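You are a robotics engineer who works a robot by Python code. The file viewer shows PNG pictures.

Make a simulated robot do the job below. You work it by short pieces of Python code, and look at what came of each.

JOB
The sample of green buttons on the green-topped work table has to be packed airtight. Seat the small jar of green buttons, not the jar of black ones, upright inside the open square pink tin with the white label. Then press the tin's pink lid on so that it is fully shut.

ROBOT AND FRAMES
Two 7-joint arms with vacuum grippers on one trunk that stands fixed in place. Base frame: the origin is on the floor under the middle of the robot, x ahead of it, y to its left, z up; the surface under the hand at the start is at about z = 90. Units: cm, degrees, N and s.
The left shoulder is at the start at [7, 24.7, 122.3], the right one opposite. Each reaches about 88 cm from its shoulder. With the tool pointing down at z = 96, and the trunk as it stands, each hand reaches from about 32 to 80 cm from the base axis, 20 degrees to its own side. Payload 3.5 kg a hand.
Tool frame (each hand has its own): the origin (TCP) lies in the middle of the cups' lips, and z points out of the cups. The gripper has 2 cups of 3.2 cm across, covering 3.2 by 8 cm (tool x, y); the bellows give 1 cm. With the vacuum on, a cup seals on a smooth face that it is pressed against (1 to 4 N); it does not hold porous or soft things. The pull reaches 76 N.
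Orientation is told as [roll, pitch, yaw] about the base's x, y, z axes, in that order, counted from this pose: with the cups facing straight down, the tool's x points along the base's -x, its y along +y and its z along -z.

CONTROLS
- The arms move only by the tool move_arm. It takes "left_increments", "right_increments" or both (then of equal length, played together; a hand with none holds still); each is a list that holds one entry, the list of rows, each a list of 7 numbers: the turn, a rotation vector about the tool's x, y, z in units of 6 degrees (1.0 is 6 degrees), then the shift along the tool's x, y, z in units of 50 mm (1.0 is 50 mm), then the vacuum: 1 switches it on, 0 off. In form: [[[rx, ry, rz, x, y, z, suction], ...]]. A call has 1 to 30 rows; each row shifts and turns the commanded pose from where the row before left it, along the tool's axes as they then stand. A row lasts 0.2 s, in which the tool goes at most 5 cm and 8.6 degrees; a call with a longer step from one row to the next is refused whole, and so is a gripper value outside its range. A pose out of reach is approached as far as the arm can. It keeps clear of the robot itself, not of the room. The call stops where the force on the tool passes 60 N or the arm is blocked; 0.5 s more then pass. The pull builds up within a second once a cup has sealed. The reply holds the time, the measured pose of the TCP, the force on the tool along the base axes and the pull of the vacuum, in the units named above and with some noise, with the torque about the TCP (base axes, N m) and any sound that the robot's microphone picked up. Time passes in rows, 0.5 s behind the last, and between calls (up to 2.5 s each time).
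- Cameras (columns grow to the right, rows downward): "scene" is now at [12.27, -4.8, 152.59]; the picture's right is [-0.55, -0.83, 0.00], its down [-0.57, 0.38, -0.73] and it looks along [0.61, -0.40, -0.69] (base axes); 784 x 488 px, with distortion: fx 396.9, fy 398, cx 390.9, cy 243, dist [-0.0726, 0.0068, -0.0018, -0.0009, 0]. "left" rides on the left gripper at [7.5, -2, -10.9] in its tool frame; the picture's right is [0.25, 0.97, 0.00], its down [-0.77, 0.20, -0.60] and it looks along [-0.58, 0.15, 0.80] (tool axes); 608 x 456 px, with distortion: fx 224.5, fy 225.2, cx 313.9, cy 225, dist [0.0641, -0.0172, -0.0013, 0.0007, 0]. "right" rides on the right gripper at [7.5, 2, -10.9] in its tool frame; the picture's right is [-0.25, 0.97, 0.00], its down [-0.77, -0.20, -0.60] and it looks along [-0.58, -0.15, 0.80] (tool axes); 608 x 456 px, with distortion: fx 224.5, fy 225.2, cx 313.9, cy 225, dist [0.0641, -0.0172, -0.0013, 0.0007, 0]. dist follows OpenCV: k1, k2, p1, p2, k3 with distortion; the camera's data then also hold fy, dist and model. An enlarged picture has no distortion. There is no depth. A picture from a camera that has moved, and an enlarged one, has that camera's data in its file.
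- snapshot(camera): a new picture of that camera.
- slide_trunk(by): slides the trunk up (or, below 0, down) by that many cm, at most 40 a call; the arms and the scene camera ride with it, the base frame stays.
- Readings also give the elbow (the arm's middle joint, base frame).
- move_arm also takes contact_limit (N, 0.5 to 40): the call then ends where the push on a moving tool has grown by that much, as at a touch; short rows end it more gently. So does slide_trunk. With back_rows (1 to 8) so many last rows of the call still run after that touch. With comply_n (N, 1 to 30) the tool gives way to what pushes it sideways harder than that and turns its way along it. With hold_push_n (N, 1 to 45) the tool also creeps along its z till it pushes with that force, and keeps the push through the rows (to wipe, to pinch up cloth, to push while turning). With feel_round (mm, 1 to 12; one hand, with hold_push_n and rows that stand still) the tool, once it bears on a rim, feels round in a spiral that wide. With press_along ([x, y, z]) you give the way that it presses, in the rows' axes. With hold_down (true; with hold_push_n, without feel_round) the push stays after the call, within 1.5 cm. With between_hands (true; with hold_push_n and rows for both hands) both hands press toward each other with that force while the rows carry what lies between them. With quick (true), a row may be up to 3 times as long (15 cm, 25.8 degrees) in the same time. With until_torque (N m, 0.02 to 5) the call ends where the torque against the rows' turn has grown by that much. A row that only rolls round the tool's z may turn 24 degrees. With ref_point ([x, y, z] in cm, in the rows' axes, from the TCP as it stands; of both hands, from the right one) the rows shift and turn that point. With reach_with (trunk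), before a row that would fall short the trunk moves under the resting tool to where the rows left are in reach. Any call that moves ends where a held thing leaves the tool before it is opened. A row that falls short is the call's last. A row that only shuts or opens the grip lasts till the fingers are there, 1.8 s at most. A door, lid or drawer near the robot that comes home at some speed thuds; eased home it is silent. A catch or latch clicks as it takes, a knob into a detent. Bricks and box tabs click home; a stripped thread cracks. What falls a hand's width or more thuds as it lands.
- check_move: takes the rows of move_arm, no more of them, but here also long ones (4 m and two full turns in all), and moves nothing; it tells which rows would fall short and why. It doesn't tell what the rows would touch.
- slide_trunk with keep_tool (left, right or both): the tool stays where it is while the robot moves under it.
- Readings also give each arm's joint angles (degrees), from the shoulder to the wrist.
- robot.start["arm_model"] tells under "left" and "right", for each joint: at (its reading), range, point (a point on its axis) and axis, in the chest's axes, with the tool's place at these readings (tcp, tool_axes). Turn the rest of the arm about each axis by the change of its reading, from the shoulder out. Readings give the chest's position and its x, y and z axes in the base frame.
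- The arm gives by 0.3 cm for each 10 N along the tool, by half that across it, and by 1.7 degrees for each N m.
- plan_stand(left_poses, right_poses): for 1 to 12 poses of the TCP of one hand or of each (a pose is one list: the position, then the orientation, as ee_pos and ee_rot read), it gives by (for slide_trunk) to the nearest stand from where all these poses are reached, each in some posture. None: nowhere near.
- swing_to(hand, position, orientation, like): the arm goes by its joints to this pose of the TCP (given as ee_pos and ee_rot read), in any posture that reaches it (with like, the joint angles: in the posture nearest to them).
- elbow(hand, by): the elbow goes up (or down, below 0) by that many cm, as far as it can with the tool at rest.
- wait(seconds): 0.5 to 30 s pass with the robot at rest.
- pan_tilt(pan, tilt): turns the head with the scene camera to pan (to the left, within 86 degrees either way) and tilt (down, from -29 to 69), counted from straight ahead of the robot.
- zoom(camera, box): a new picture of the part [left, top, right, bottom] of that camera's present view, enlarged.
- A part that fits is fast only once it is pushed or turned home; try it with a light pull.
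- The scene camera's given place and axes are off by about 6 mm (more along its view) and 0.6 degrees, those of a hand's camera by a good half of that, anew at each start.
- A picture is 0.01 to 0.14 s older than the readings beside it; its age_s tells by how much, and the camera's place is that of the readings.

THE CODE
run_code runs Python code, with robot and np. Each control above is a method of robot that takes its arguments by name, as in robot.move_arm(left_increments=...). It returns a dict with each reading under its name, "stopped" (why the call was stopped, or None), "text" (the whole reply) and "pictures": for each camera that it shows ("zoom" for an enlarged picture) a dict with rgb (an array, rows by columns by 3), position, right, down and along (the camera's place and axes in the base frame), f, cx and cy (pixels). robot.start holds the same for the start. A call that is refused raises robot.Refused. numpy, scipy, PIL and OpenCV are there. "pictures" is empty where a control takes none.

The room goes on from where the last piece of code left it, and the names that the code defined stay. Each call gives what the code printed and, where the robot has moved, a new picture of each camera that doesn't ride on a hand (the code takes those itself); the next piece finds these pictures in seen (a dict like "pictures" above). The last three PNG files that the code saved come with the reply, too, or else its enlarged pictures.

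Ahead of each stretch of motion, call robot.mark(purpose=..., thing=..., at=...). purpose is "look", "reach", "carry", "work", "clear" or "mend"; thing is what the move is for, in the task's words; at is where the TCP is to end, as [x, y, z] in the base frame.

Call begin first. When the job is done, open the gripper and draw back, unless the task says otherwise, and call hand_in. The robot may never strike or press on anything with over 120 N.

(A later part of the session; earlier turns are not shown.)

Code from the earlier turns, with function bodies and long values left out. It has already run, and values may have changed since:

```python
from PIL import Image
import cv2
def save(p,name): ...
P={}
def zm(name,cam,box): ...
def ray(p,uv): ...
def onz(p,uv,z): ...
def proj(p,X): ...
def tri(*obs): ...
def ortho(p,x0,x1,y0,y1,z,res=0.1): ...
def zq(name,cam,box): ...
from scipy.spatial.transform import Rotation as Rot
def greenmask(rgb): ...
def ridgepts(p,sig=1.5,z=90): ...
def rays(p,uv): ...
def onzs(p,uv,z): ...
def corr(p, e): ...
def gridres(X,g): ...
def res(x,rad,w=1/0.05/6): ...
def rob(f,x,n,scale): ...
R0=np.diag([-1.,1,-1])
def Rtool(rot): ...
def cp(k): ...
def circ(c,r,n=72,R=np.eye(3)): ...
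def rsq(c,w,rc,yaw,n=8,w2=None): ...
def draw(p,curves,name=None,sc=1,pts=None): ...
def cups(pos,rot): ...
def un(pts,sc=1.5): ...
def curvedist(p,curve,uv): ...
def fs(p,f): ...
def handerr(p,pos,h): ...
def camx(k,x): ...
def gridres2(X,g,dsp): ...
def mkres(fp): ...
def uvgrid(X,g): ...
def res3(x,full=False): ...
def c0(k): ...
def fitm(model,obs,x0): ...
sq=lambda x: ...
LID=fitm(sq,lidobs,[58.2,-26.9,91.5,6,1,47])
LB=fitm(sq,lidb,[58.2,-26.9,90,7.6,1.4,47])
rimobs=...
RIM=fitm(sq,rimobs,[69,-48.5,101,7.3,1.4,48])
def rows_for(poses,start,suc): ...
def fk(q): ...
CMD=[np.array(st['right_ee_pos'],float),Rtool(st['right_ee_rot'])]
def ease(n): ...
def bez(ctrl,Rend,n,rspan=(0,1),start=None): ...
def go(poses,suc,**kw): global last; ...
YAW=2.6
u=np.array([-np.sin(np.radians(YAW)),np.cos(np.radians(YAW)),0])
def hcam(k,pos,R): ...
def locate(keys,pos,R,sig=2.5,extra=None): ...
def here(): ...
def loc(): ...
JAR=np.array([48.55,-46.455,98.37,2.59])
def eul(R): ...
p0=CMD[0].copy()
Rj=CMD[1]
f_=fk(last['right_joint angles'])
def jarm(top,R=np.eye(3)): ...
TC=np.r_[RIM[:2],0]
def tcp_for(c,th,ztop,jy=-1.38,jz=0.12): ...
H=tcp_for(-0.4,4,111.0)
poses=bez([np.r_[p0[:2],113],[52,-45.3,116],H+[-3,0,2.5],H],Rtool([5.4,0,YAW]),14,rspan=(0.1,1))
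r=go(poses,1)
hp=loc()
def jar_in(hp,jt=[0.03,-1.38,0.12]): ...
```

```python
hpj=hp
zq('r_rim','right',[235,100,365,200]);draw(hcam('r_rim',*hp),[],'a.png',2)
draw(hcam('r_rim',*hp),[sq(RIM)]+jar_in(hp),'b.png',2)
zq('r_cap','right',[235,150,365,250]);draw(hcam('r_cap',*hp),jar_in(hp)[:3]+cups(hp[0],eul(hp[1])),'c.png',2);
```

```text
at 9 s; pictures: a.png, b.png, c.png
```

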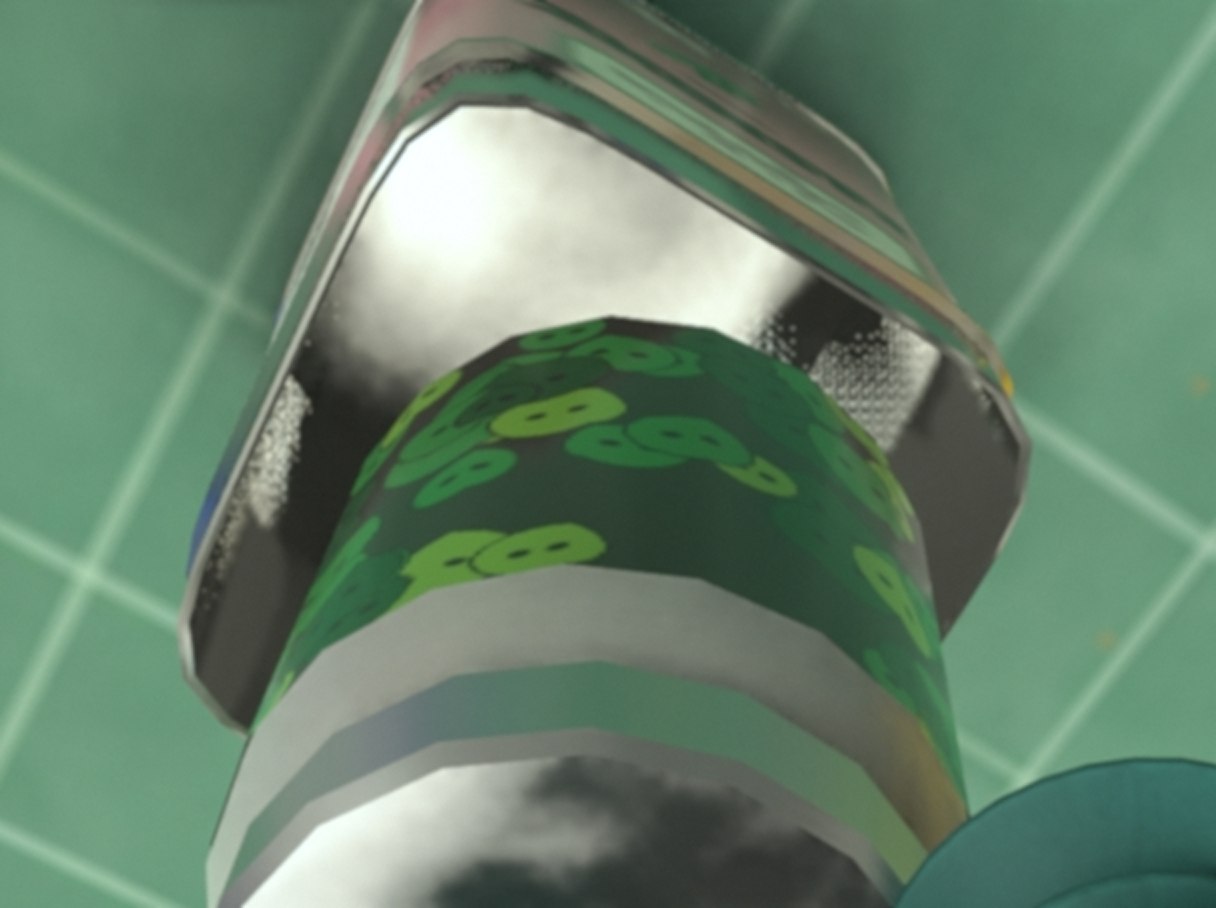

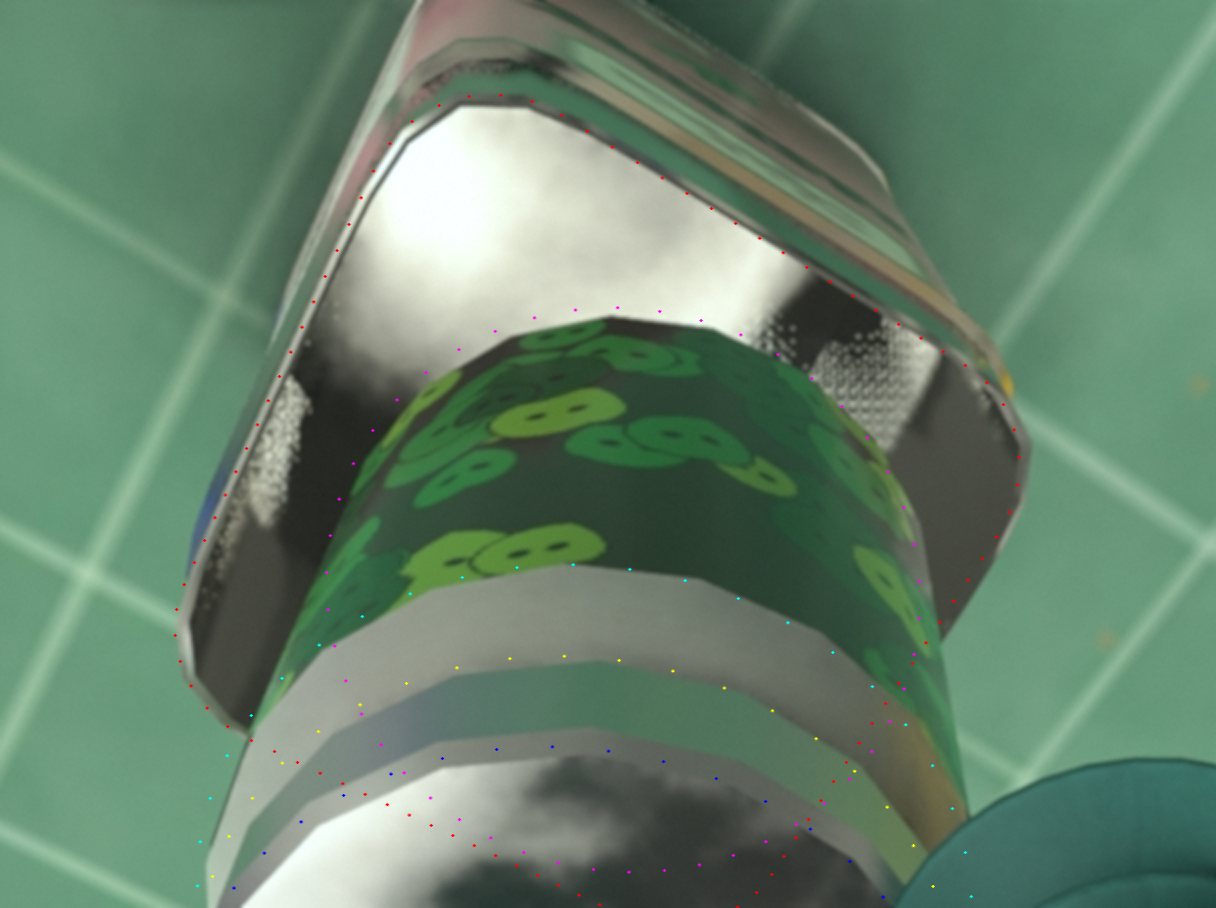

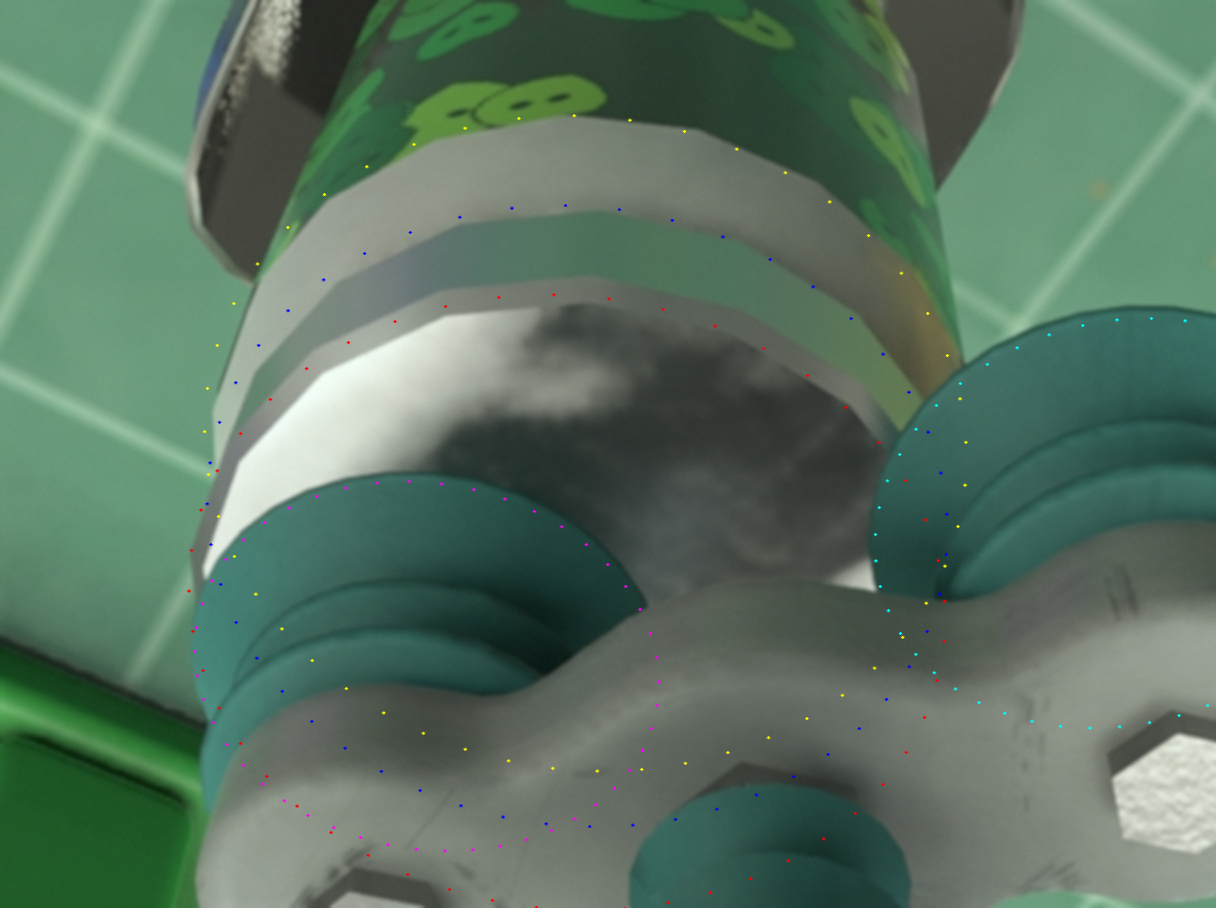

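```python
rr_=un([(228,718),(190,680),(186,627),(203,560),(245,457),(300,331),(370,185),(405,135),(460,101),(530,103),(600,136),(720,208),(850,288),(945,348),(1000,392),(1026,447),(1020,505),(997,556),(965,605)],2)
RIM2=fitm(sq,rimobs[:2]+[(hcam('r_rim',*hpj),rr_)],RIM);print(RIM2)
RIM=RIM2;TC=np.r_[RIM[:2],0]
off=CMD[0]-hpj[0];print('cmd - true',off)
def tcp_for(c,th,ztop,jy=-1.31,jz=0.12):
    R=Rtool([th,0,YAW]);return TC+u*c+[0,0,ztop]-R@[0,jy,jz]
top=hpj[0]+hpj[1]@[0,-1.31,0.12];cs=(top-TC)@u;print(top,cs)
poses=[]
for s_ in ease(16):
    z=top[2]+(100.8-top[2])*s_;k=np.clip((top[2]-z)/(top[2]-102.2),0,1)
    th=4.9+5.1*k;c=cs+(-1.0-cs)*k
    poses.append((tcp_for(c,th,z)+off*[1,1,1],Rtool([th+0.5+0.3*k,0,YAW])))
r=go(poses,1,contact_limit=3)
hp=loc();print(hp[0],eul(hp[1]))
def report(hp):
    v=np.cross(u,[0,0,1])
    for n,q in(('cap',[0,-1.31,0.12]),('free cup',[0,2.4,0]),('bottom',[0,-1.31,8.49])):
        X=hp[0]+hp[1]@q;print(n,'along %.2f across %.2f z %.2f'%((X-TC)@u,(X-TC)@v,X[2]))
    zq('s_h','scene',[370,160,460,245]);zq('r_h','right',[215,120,415,290]);zq('l_h','left',[0,150,100,250])
    draw(cp('s_h'),[sq(RIM)],'a.png',1.5);draw(hcam('r_h',*hp),[sq(RIM)],'b.png',2);draw(cp('l_h'),[sq(RIM)],'c.png',1.2)
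report(hp)
```

```text
rms 2.05 max 4.93
[ 68.13 -47.92 101.25   7.2    1.32  47.63]
cmd - true [-0.01  0.02  0.06]
[ 68.18 -48.31 110.92] -0.39299060986540474
target [ 68.11 -47.63 101.21] [10.8  0.   2.6]
clock: 14.0
right_ee_pos: [68.05, -47.71, 101.07]
right_ee_rot: [10.6, -0.1, 2.6]
right_contact_force: [1.5, 0.8, -2.3]
right_wrist_torque: [-0.59, -0.07, 0.02]
right_pull: 37.3
right_joint angles: [107.9, 25.6, -6.6, 38.3, -25.5, -71.2, -5.0]
right_elbow: [38.51, -40.64, 129.18]
right joints allow a turn about the tool's z of: [240.0, -190.0]
chest position: [0.09, -0.02, 122.33]
stopped: None
locate: n [2130, 1930, 1973, 2442] med 0.0062 delta [-0.05  0.    0.08  0.17  0.17  0.  ]
[ 68.   -47.71 101.15] [10.78  0.06  2.6 ]
cap along -1.05 across -0.12 z 100.79
free cup along 2.58 across -0.12 z 101.60
bottom along 0.52 across -0.13 z 92.56
at 14 s; pictures: scene, a.png, b.png, c.png
```

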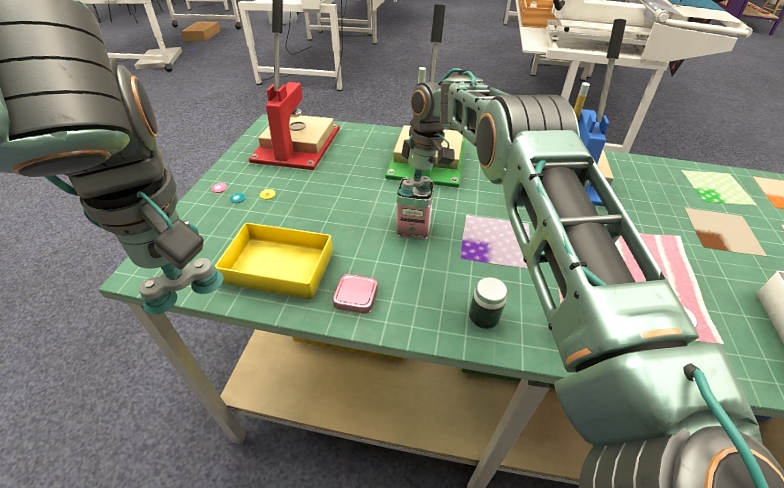

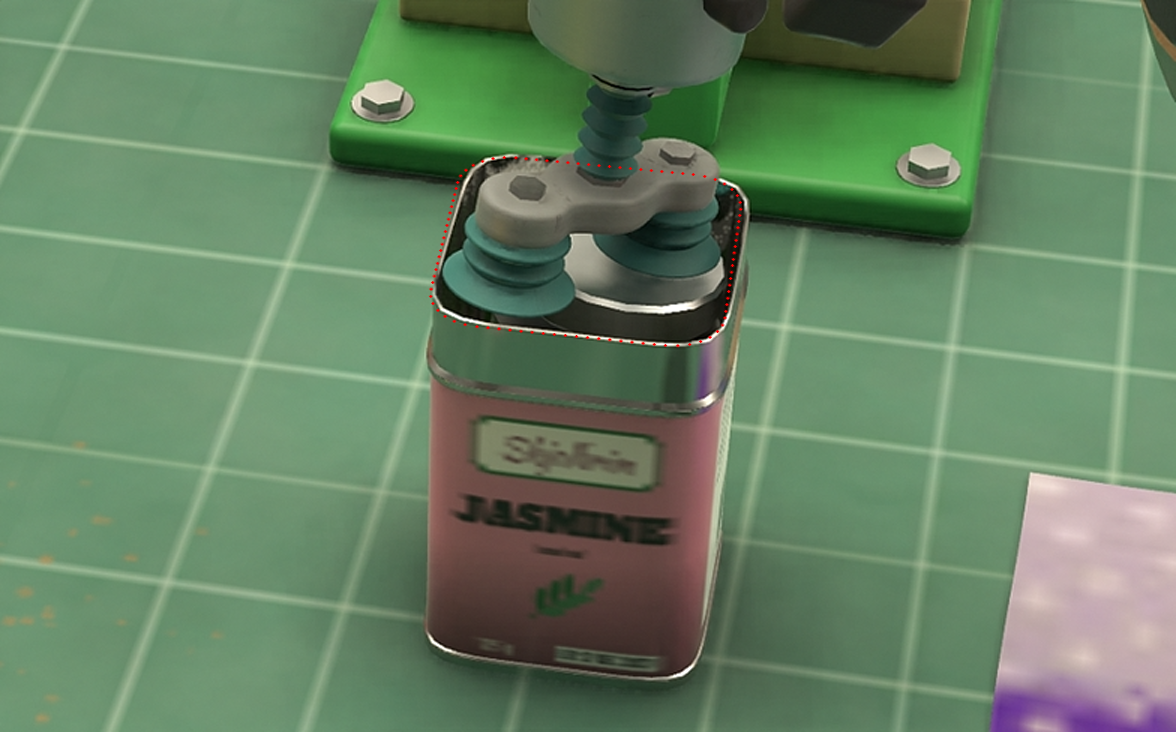

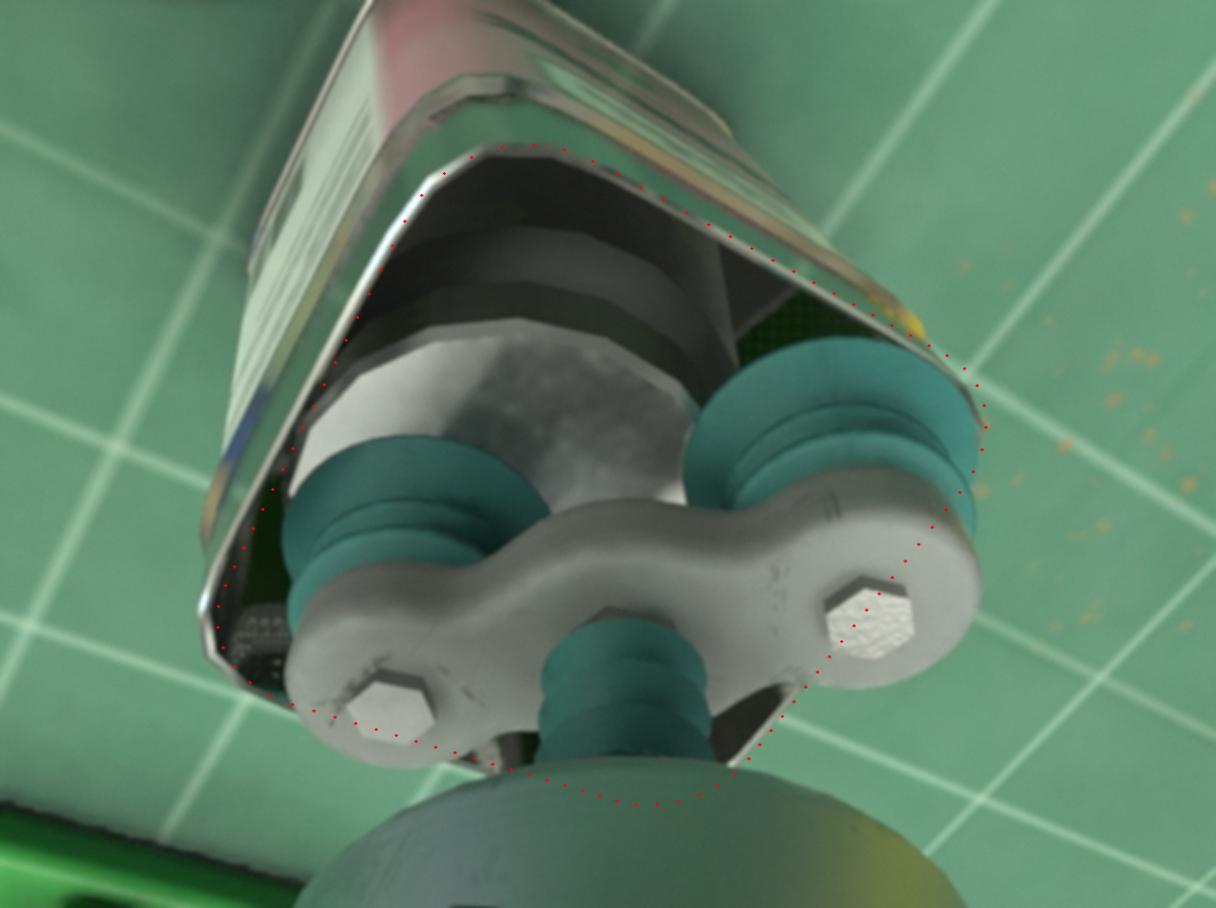

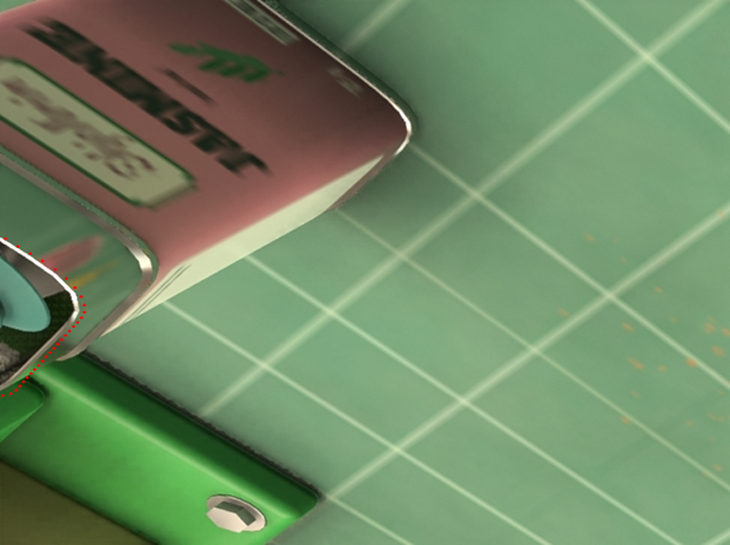

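```python
o1=[(hcam('r_h',*hp),un([(245,689),(210,655),(204,603),(228,540),(280,445),(335,342),(395,232),(432,182),(483,151),(548,152),(615,177),(720,233),(820,290),(900,332),(965,382),(790,697),(760,735)],2)),
(cp('s_h'),un([(436,285),(450,225),(465,180),(485,160),(510,156),(738,188),(747,205),(740,260),(730,312),(715,336),(685,344),(600,337),(520,329),(470,323),(445,311)],1.5)),
(cp('l_h'),un([(5,241),(40,264),(72,290),(77,310),(63,336),(30,370)],1.2))]
f=fitm(lambda x:rsq([x[0],x[1],x[3]],RIM[3],RIM[4],x[2]),o1,[RIM[0],RIM[1],RIM[5],RIM[2]]);print(f,f[:2]-RIM[:2])
def clear(hp,f):
    a=np.radians(f[2]);M=np.array([[np.cos(a),np.sin(a)],[-np.sin(a),np.cos(a)]])
    for n,q,rad in(('cap',[0,-1.31,0.12],2.69),('shoulder',[0,-1.31,1.8],2.91),('free cup',[0,2.4,0],1.6),('bottom',[0,-1.31,8.49],2.91)):
        X=M@((hp[0]+hp[1]@q)[:2]-f[:2]);print(n,X,'extent',np.abs(X)+rad*0.992)
clear(hp,f)
```

```text
rms 1.44 max 3.46
[ 68.09 -48.03  46.9  101.28] [-0.04 -0.11]
cap [-0.71 -0.62] extent [3.38 3.29]
shoulder [-0.49 -0.39] extent [3.38 3.28]
free cup [1.82 1.97] extent [3.41 3.56]
bottom [0.38 0.51] extent [3.26 3.4 ]
at 14 s; pictures: none, as the robot has not moved
```

```python
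p1=CMD[0].copy();d=np.array([0.09,-0.11,0]);R1=Rtool([11.3,0,2.0])
Rm=Rtool([11.05,0,2.3])
poses=[(p1+d*0.6+[0,0,-0.1],Rm),(p1+d+[0,0,-0.25],R1)]+[(p1+d+[0,0,-z],R1) for z in (0.42,0.6,0.8,1.0,1.2,1.4,1.6,1.75,1.9,2.05,2.2)]
r=go(poses,1,contact_limit=3.5)
hp=loc();print(hp[0],eul(hp[1]));report(hp)
```

```text
target [ 68.2  -47.74  99.01] [11.3  0.   2. ]
clock: 15.6
right_ee_pos: [68.06, -47.73, 100.58]
right_ee_rot: [12.1, 0.1, 2.2]
right_contact_force: [-1.4, 0.5, 0.4]
right_wrist_torque: [-0.27, -0.06, 0.0]
right_pull: 38.3
right_joint angles: [105.8, 26.8, -3.6, 35.4, -24.6, -73.2, -5.4]
right_elbow: [38.48, -41.01, 128.19]
right joints allow a turn about the tool's z of: [240.0, -190.0]
chest position: [0.04, 0.01, 122.32]
stopped in row 6 (right hand): the force on the tool changed by as much as was asked; the commanded pose now lies on the row's line, as far along as the tool got
stopped: stopped in row 6 (right hand): the force on the tool changed by as much as was asked; the commanded pose now lies on the row's line, as far along as the tool got
locate: n [2042, 1922, 1909, 2516] med 0.0060999999999999995 delta [ 0.07 -0.05  0.11  0.06  0.06 -0.01]
[ 68.13 -47.78 100.69] [12.16  0.16  2.19]
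cap along -1.12 across -0.01 z 100.30
free cup along 2.48 across 0.02 z 101.20
bottom along 0.65 across -0.02 z 92.12
at 16 s; pictures: scene, a.png, b.png, c.png
```

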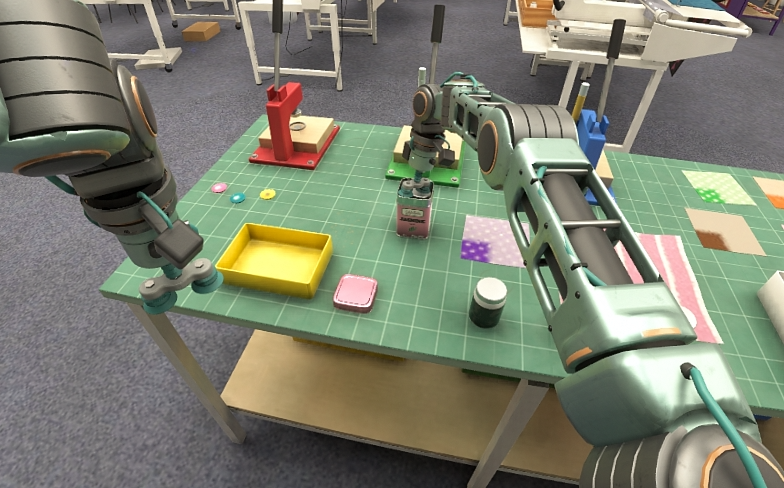

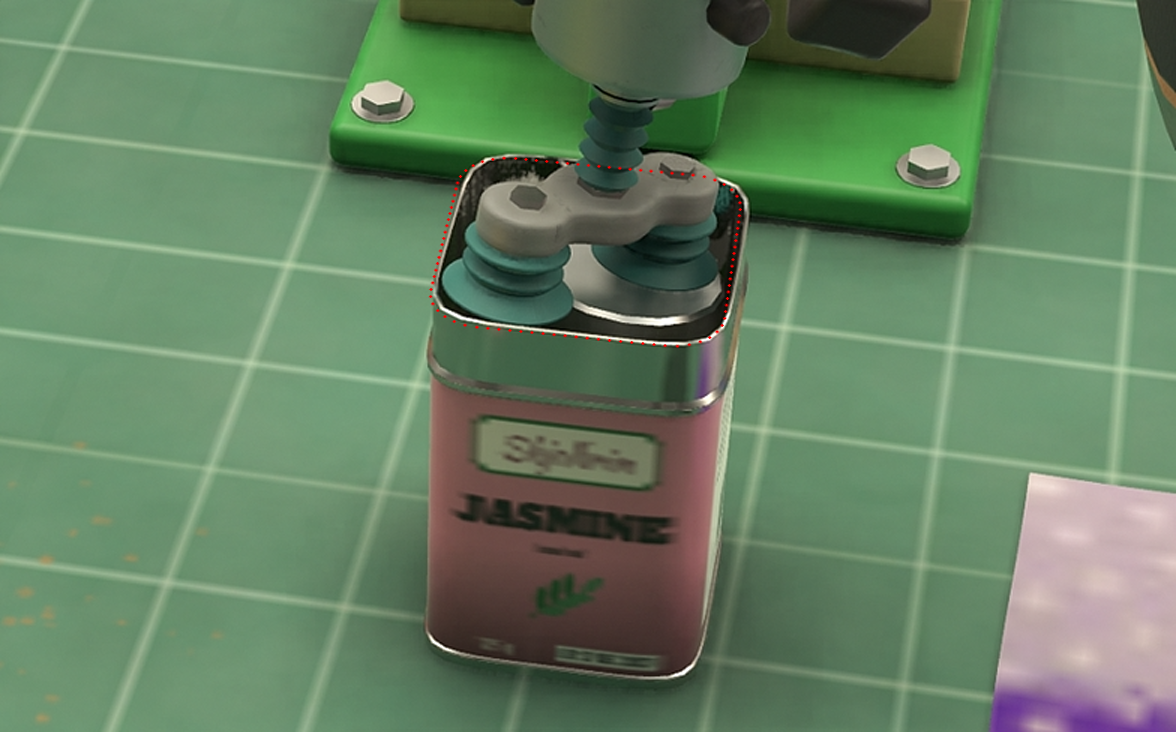

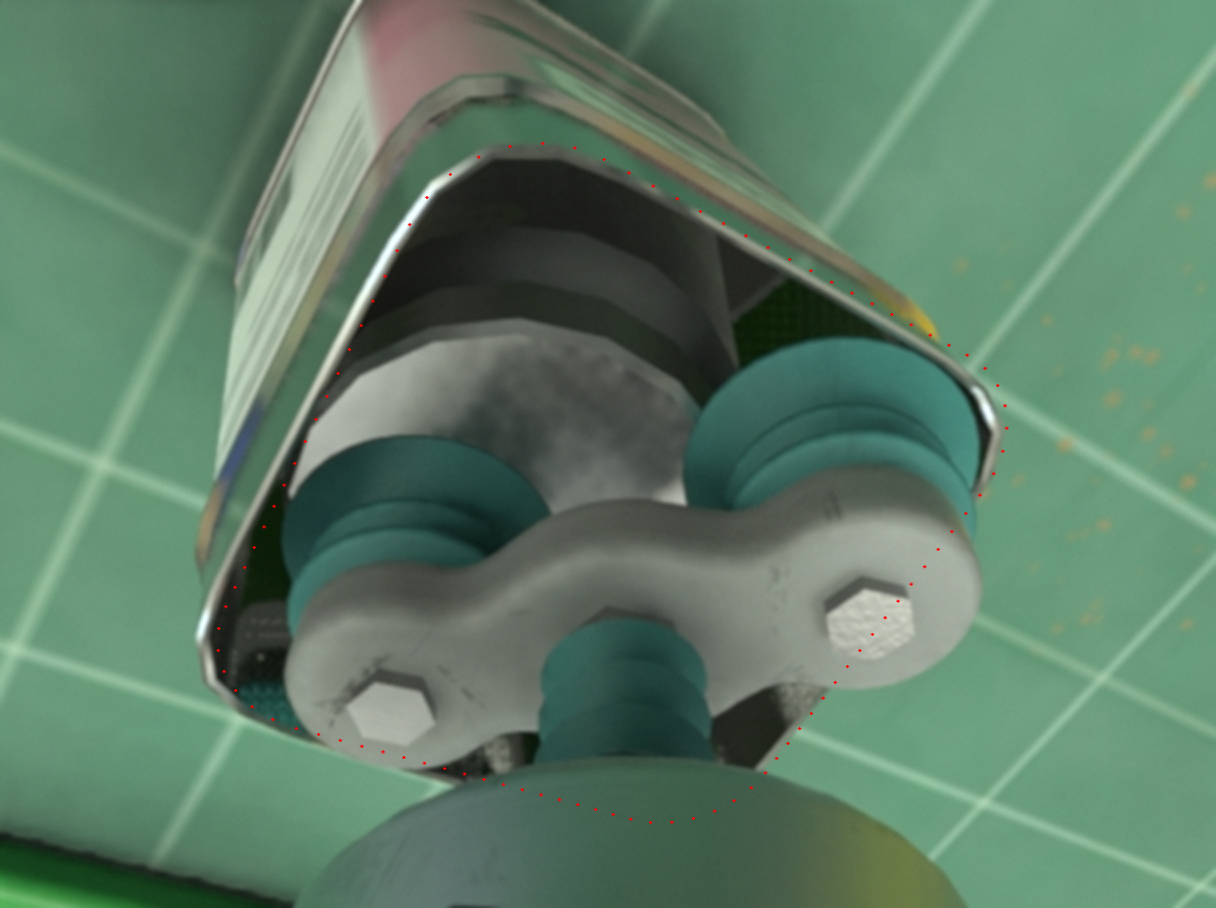

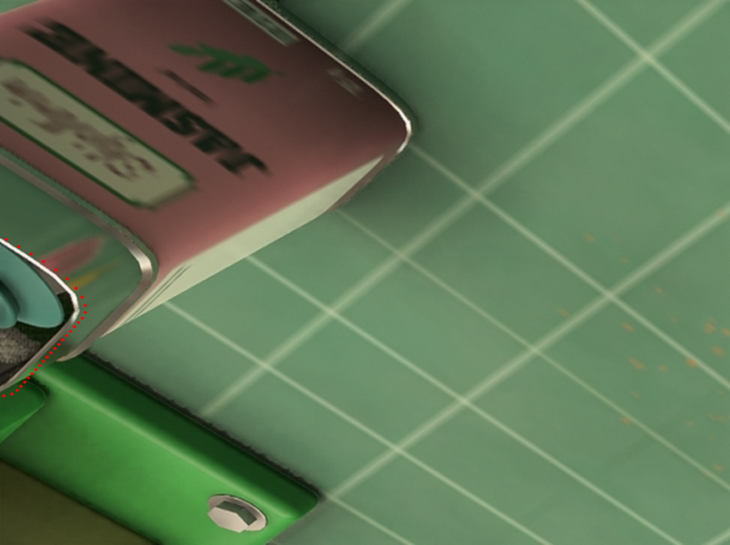

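```python
o1=[(hcam('r_h',*hp),un([(248,718),(212,682),(203,632),(226,565),(278,462),(340,343),(397,237),(436,189),(492,156),(556,154),(625,180),(720,233),(820,290),(900,338),(975,387),(995,432),(987,478),(380,764),(810,710),(780,748)],2)),
(cp('s_h'),un([(436,285),(450,225),(465,180),(485,160),(510,156),(738,188),(747,205),(740,260),(730,312),(715,336),(685,343),(600,336),(520,328),(470,322),(445,311)],1.5)),
(cp('l_h'),un([(5,241),(40,264),(72,290),(77,310),(63,336),(30,370)],1.2))]
f=fitm(lambda x:rsq([x[0],x[1],x[3]],RIM[3],RIM[4],x[2]),o1,[RIM[0],RIM[1],RIM[5],RIM[2]]);print(f,f[:2]-RIM[:2]);clear(hp,f)
zq('r_c','right',[318,172,408,240]);draw(P['r_c'],[],'a.png',1.5)
zq('s_c','scene',[388,172,444,208]);draw(P['s_c'],[],'b.png',1.5)
zq('s_tin2','scene',[365,170,465,245])
Image.fromarray(np.dstack([P['s_tin']['rgb'][...,1],P['s_tin2']['rgb'][...,1],P['s_tin2']['rgb'][...,1]])).resize((1176,732)).save('c.png')
```

```text
rms 1.34 max 2.64
[ 68.16 -48.08  46.44 101.26] [ 0.02 -0.16]
cap [-0.68 -0.67] extent [3.35 3.34]
shoulder [-0.44 -0.41] extent [3.33 3.3 ]
free cup [1.83 1.91] extent [3.42 3.5 ]
bottom [0.53 0.61] extent [3.42 3.5 ]
at 16 s; pictures: a.png, b.png, c.png
```

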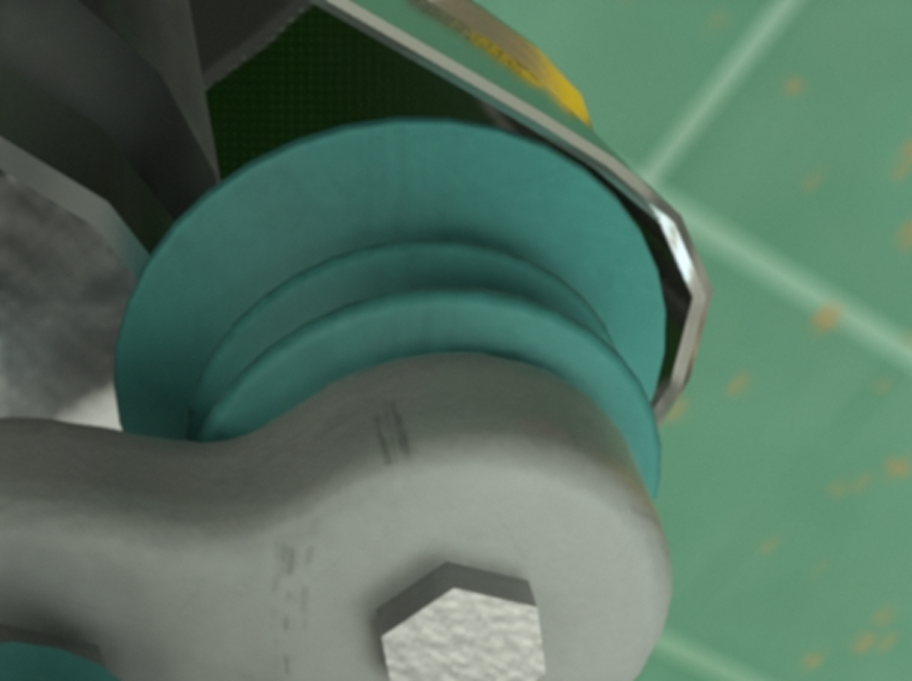

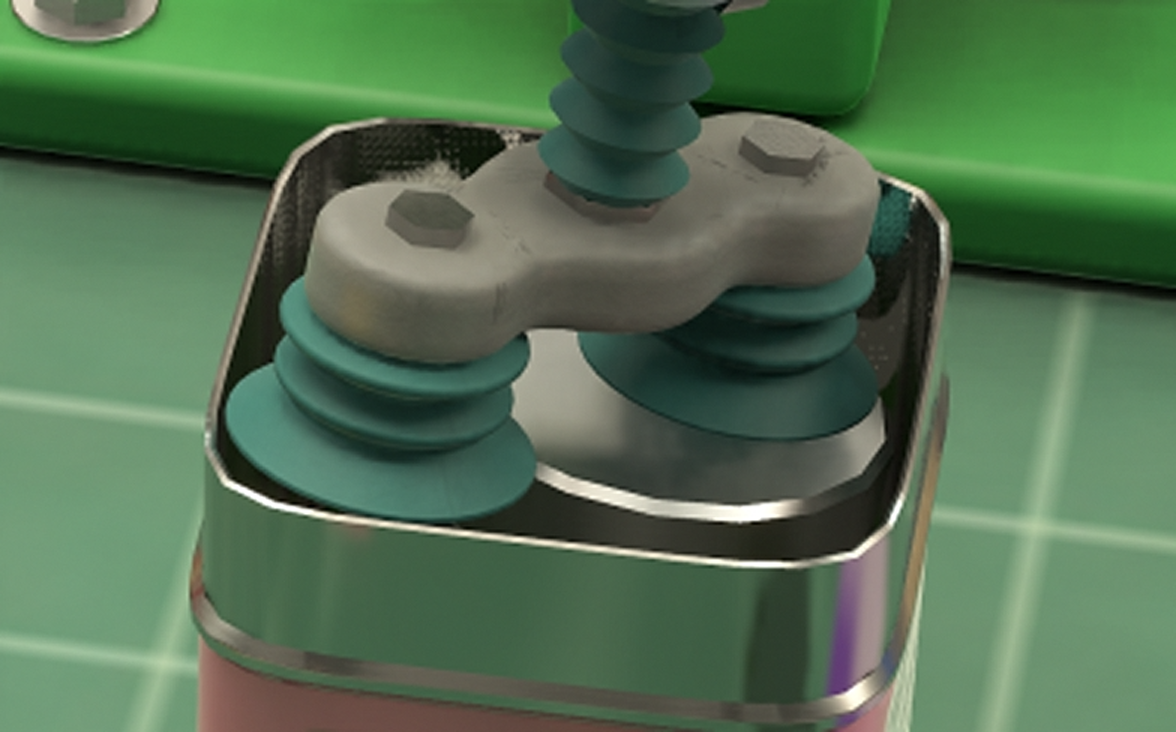

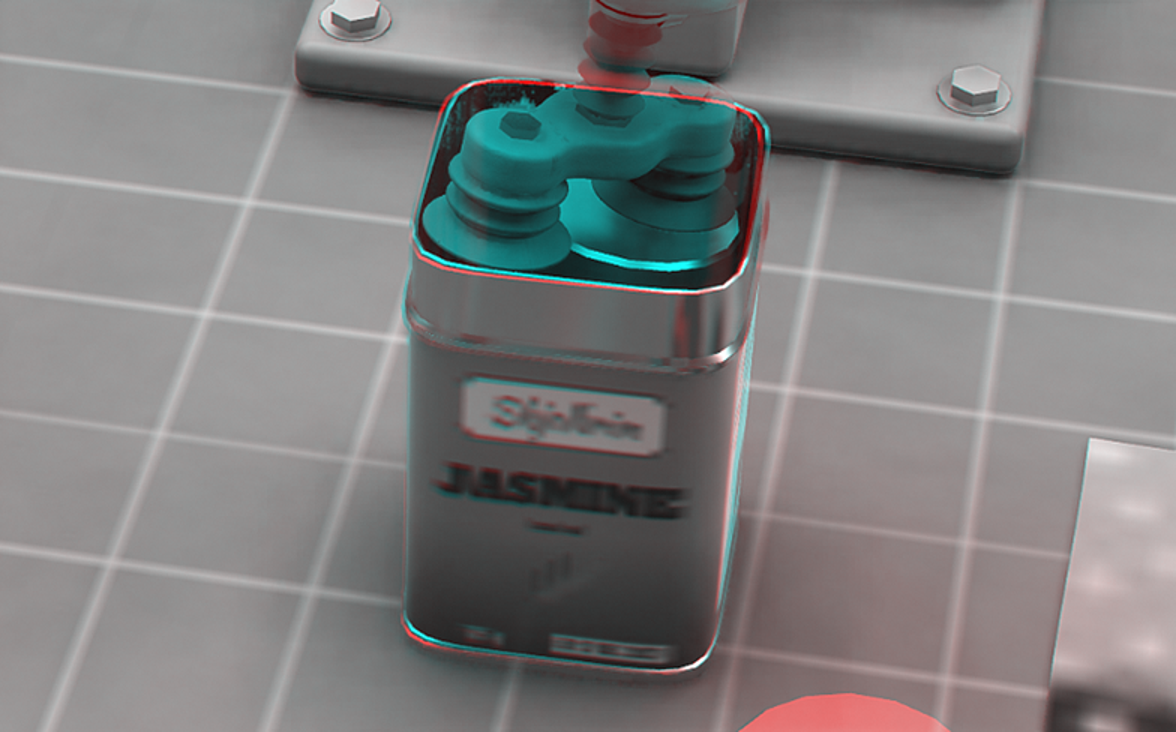

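```python
CMD[0]=np.r_[(p1+d)[:2],100.62];CMD[1]=R1
robot.mark(purpose='clear',thing='small jar of green buttons',at=[68.1,-47.8,104.0])
r=go([(CMD[0].copy(),R1)]*2,0)
hp=loc();print(hp[0],eul(hp[1]));report(hp)
```

```text
target [ 68.2  -47.74 100.62] [11.3  0.   2. ]
clock: 17.1
right_ee_pos: [68.23, -47.85, 100.56]
right_ee_rot: [11.4, 0.0, 2.1]
right_contact_force: [0.6, 0.6, -0.3]
right_mean force: [0.05, 0.1, 0.27]
right_wrist_torque: [-0.02, 0.01, 0.0]
right_pull: 0.0
right_joint angles: [106.2, 26.3, -4.6, 36.1, -24.8, -72.4, -5.2]
right_elbow: [38.44, -40.83, 128.19]
right joints allow a turn about the tool's z of: [240.0, -190.0]
chest position: [0.06, -0.01, 122.32]
stopped: None
locate: n [2106, 1909, 1947, 2482] med 0.0060999999999999995 delta [-0.08  0.01  0.09  0.05  0.08  0.09]
[ 68.15 -47.84 100.65] [11.45  0.08  2.19]
cap along -1.18 across 0.01 z 100.27
free cup along 2.43 across 0.04 z 101.13
bottom along 0.48 across 0.01 z 92.07
at 17 s; pictures: scene, a.png, b.png, c.png
```

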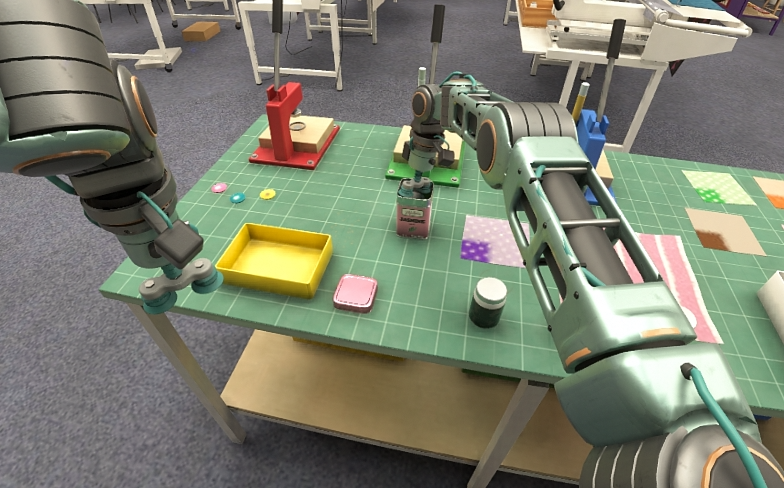

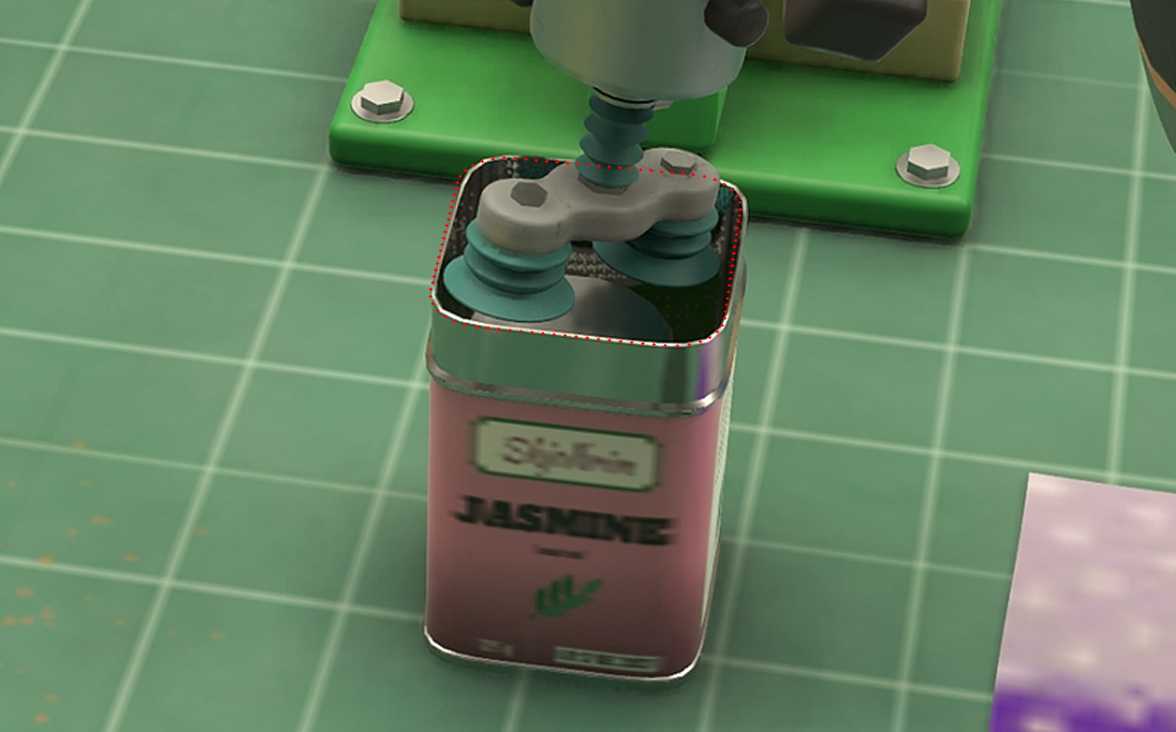

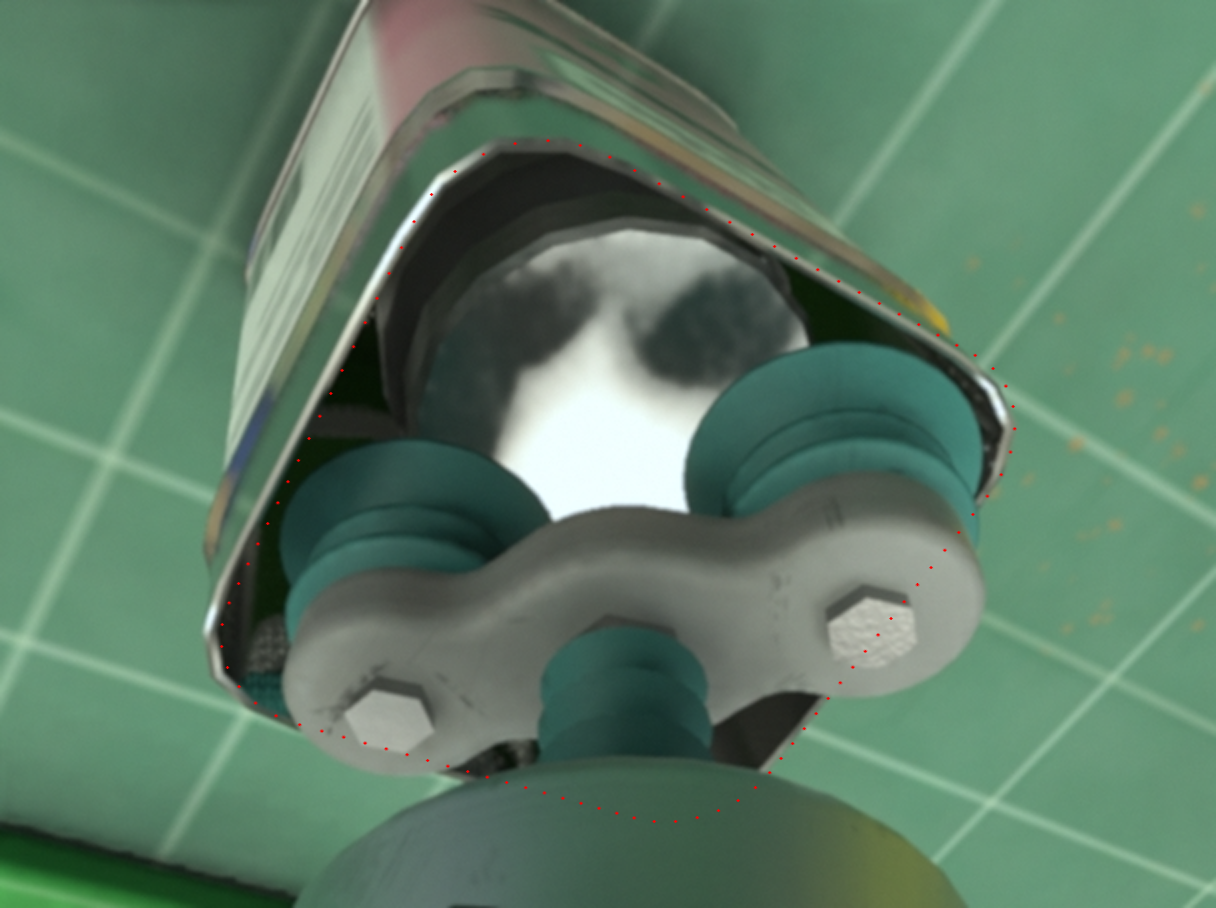

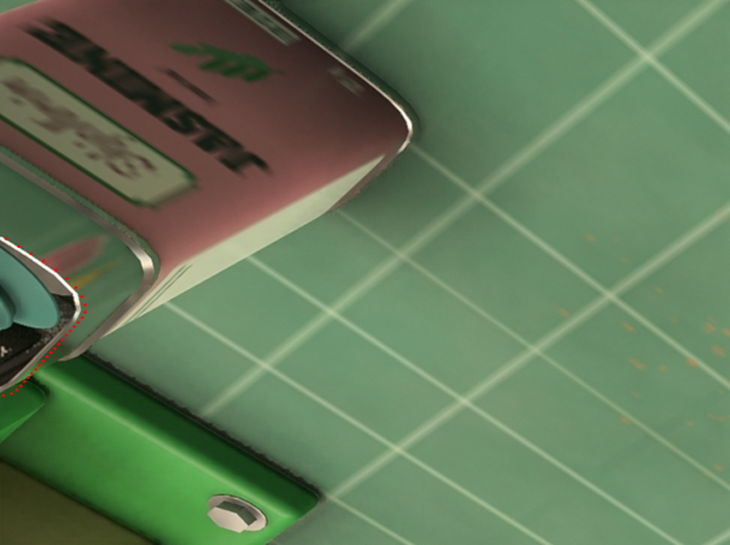

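```python
oj=[(hcam('r_h',*hp),un([(421,420),(433,355),(465,300),(512,262),(568,238),(632,230),(695,237),(752,263),(792,305)],2)),
(cp('s_h'),un([(474,312),(580,277),(615,283),(645,296),(664,315),(672,336)],1.5))]
fj=fitm(lambda x:circ(x[:3],2.59,72,Rot.from_euler('xy',x[3:],degrees=True).as_matrix()),oj,[68.1,-47.6,98.6,0.5,0.5]);print('cap',fj)
zq('s_lid3','scene',[322,268,392,318])
dif=np.abs(cv2.GaussianBlur(P['s_lid3']['rgb'],(0,0),3).astype(float)-cv2.GaussianBlur(P['s_lid2']['rgb'],(0,0),3)).mean();print('lid picture change',dif)
if fj[2]<99 and np.abs(fj[3:]).max()<5 and dif<8:
    LC=np.array([57.97,-26.87,0]);LY=0.45
    pa=CMD[0].copy()
    robot.mark(purpose='reach',thing="the tin's pink lid",at=[57.97,-26.87,91.7])
    poses=bez([pa+[0,0,9],pa+[-2,5,9],LC+[0,0,107],LC+[0,0,93.2]],Rtool([0,0,LY]),14,rspan=(0.06,0.7))
    for p,R in poses: print(p,round(np.linalg.norm(p[:2]-TC[:2]),1))
    r=go(poses,0)
    hp=loc();print(hp[0],eul(hp[1]))
    zq('s_h','scene',[306,250,406,330]);zq('r_h','right',[215,120,415,290]);zq('s_rim2','scene',[388,172,444,208])
    draw(cp('s_h'),[sq(LID),sq(LB)],'a.png',1.5);draw(hcam('r_h',*hp),[sq(LID),sq(LB)],'b.png',2);draw(cp('s_rim2'),[],'c.png',1.5)
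```

```text
rms 1.16 max 3.63
cap [ 68.08 -47.44  98.8    0.41   1.56]
lid picture change 1.7343479912456785
[ 68.19 -47.71 101.64] 0.2
[ 68.1  -47.5  103.34] 0.4
[ 67.74 -46.69 105.45] 1.3
[ 66.83 -44.72 107.11] 3.5
[ 65.52 -41.96 107.64] 6.5
[ 64.07 -38.97 107.3 ] 9.8
[ 62.6  -35.99 106.31] 13.2
[ 61.2  -33.21 104.8 ] 16.3
[ 59.98 -30.8  102.83] 19.0
[ 59.03 -28.94 100.52] 21.1
[ 58.41 -27.73  98.12] 22.4
[ 58.1  -27.12  95.92] 23.1
[ 57.99 -26.9   94.22] 23.3
[ 57.97 -26.87  93.2 ] 23.4
target [ 57.97 -26.87  93.2 ] [0.   0.   0.45]
clock: 20.4
right_ee_pos: [57.8, -26.88, 93.25]
right_ee_rot: [0.0, 0.1, 0.4]
right_contact_force: [0.1, -0.5, 0.6]
right_wrist_torque: [-0.04, 0.01, 0.02]
right_pull: 0.0
right_joint angles: [122.4, -6.4, -13.8, 93.1, -17.3, -29.4, 6.1]
right_elbow: [38.76, -21.46, 138.45]
right joints allow a turn about the tool's z of: [200.0, -150.0]
chest position: [0.08, -0.0, 122.33]
stopped: None
locate: n [2266, 959, 1098, 2406] med 0.005 delta [-0.01 -0.07 -0.04  0.09  0.16  0.04]
[ 57.79 -26.95  93.21] [0.09 0.26 0.44]
at 20 s; pictures: scene, a.png, b.png, c.png
```

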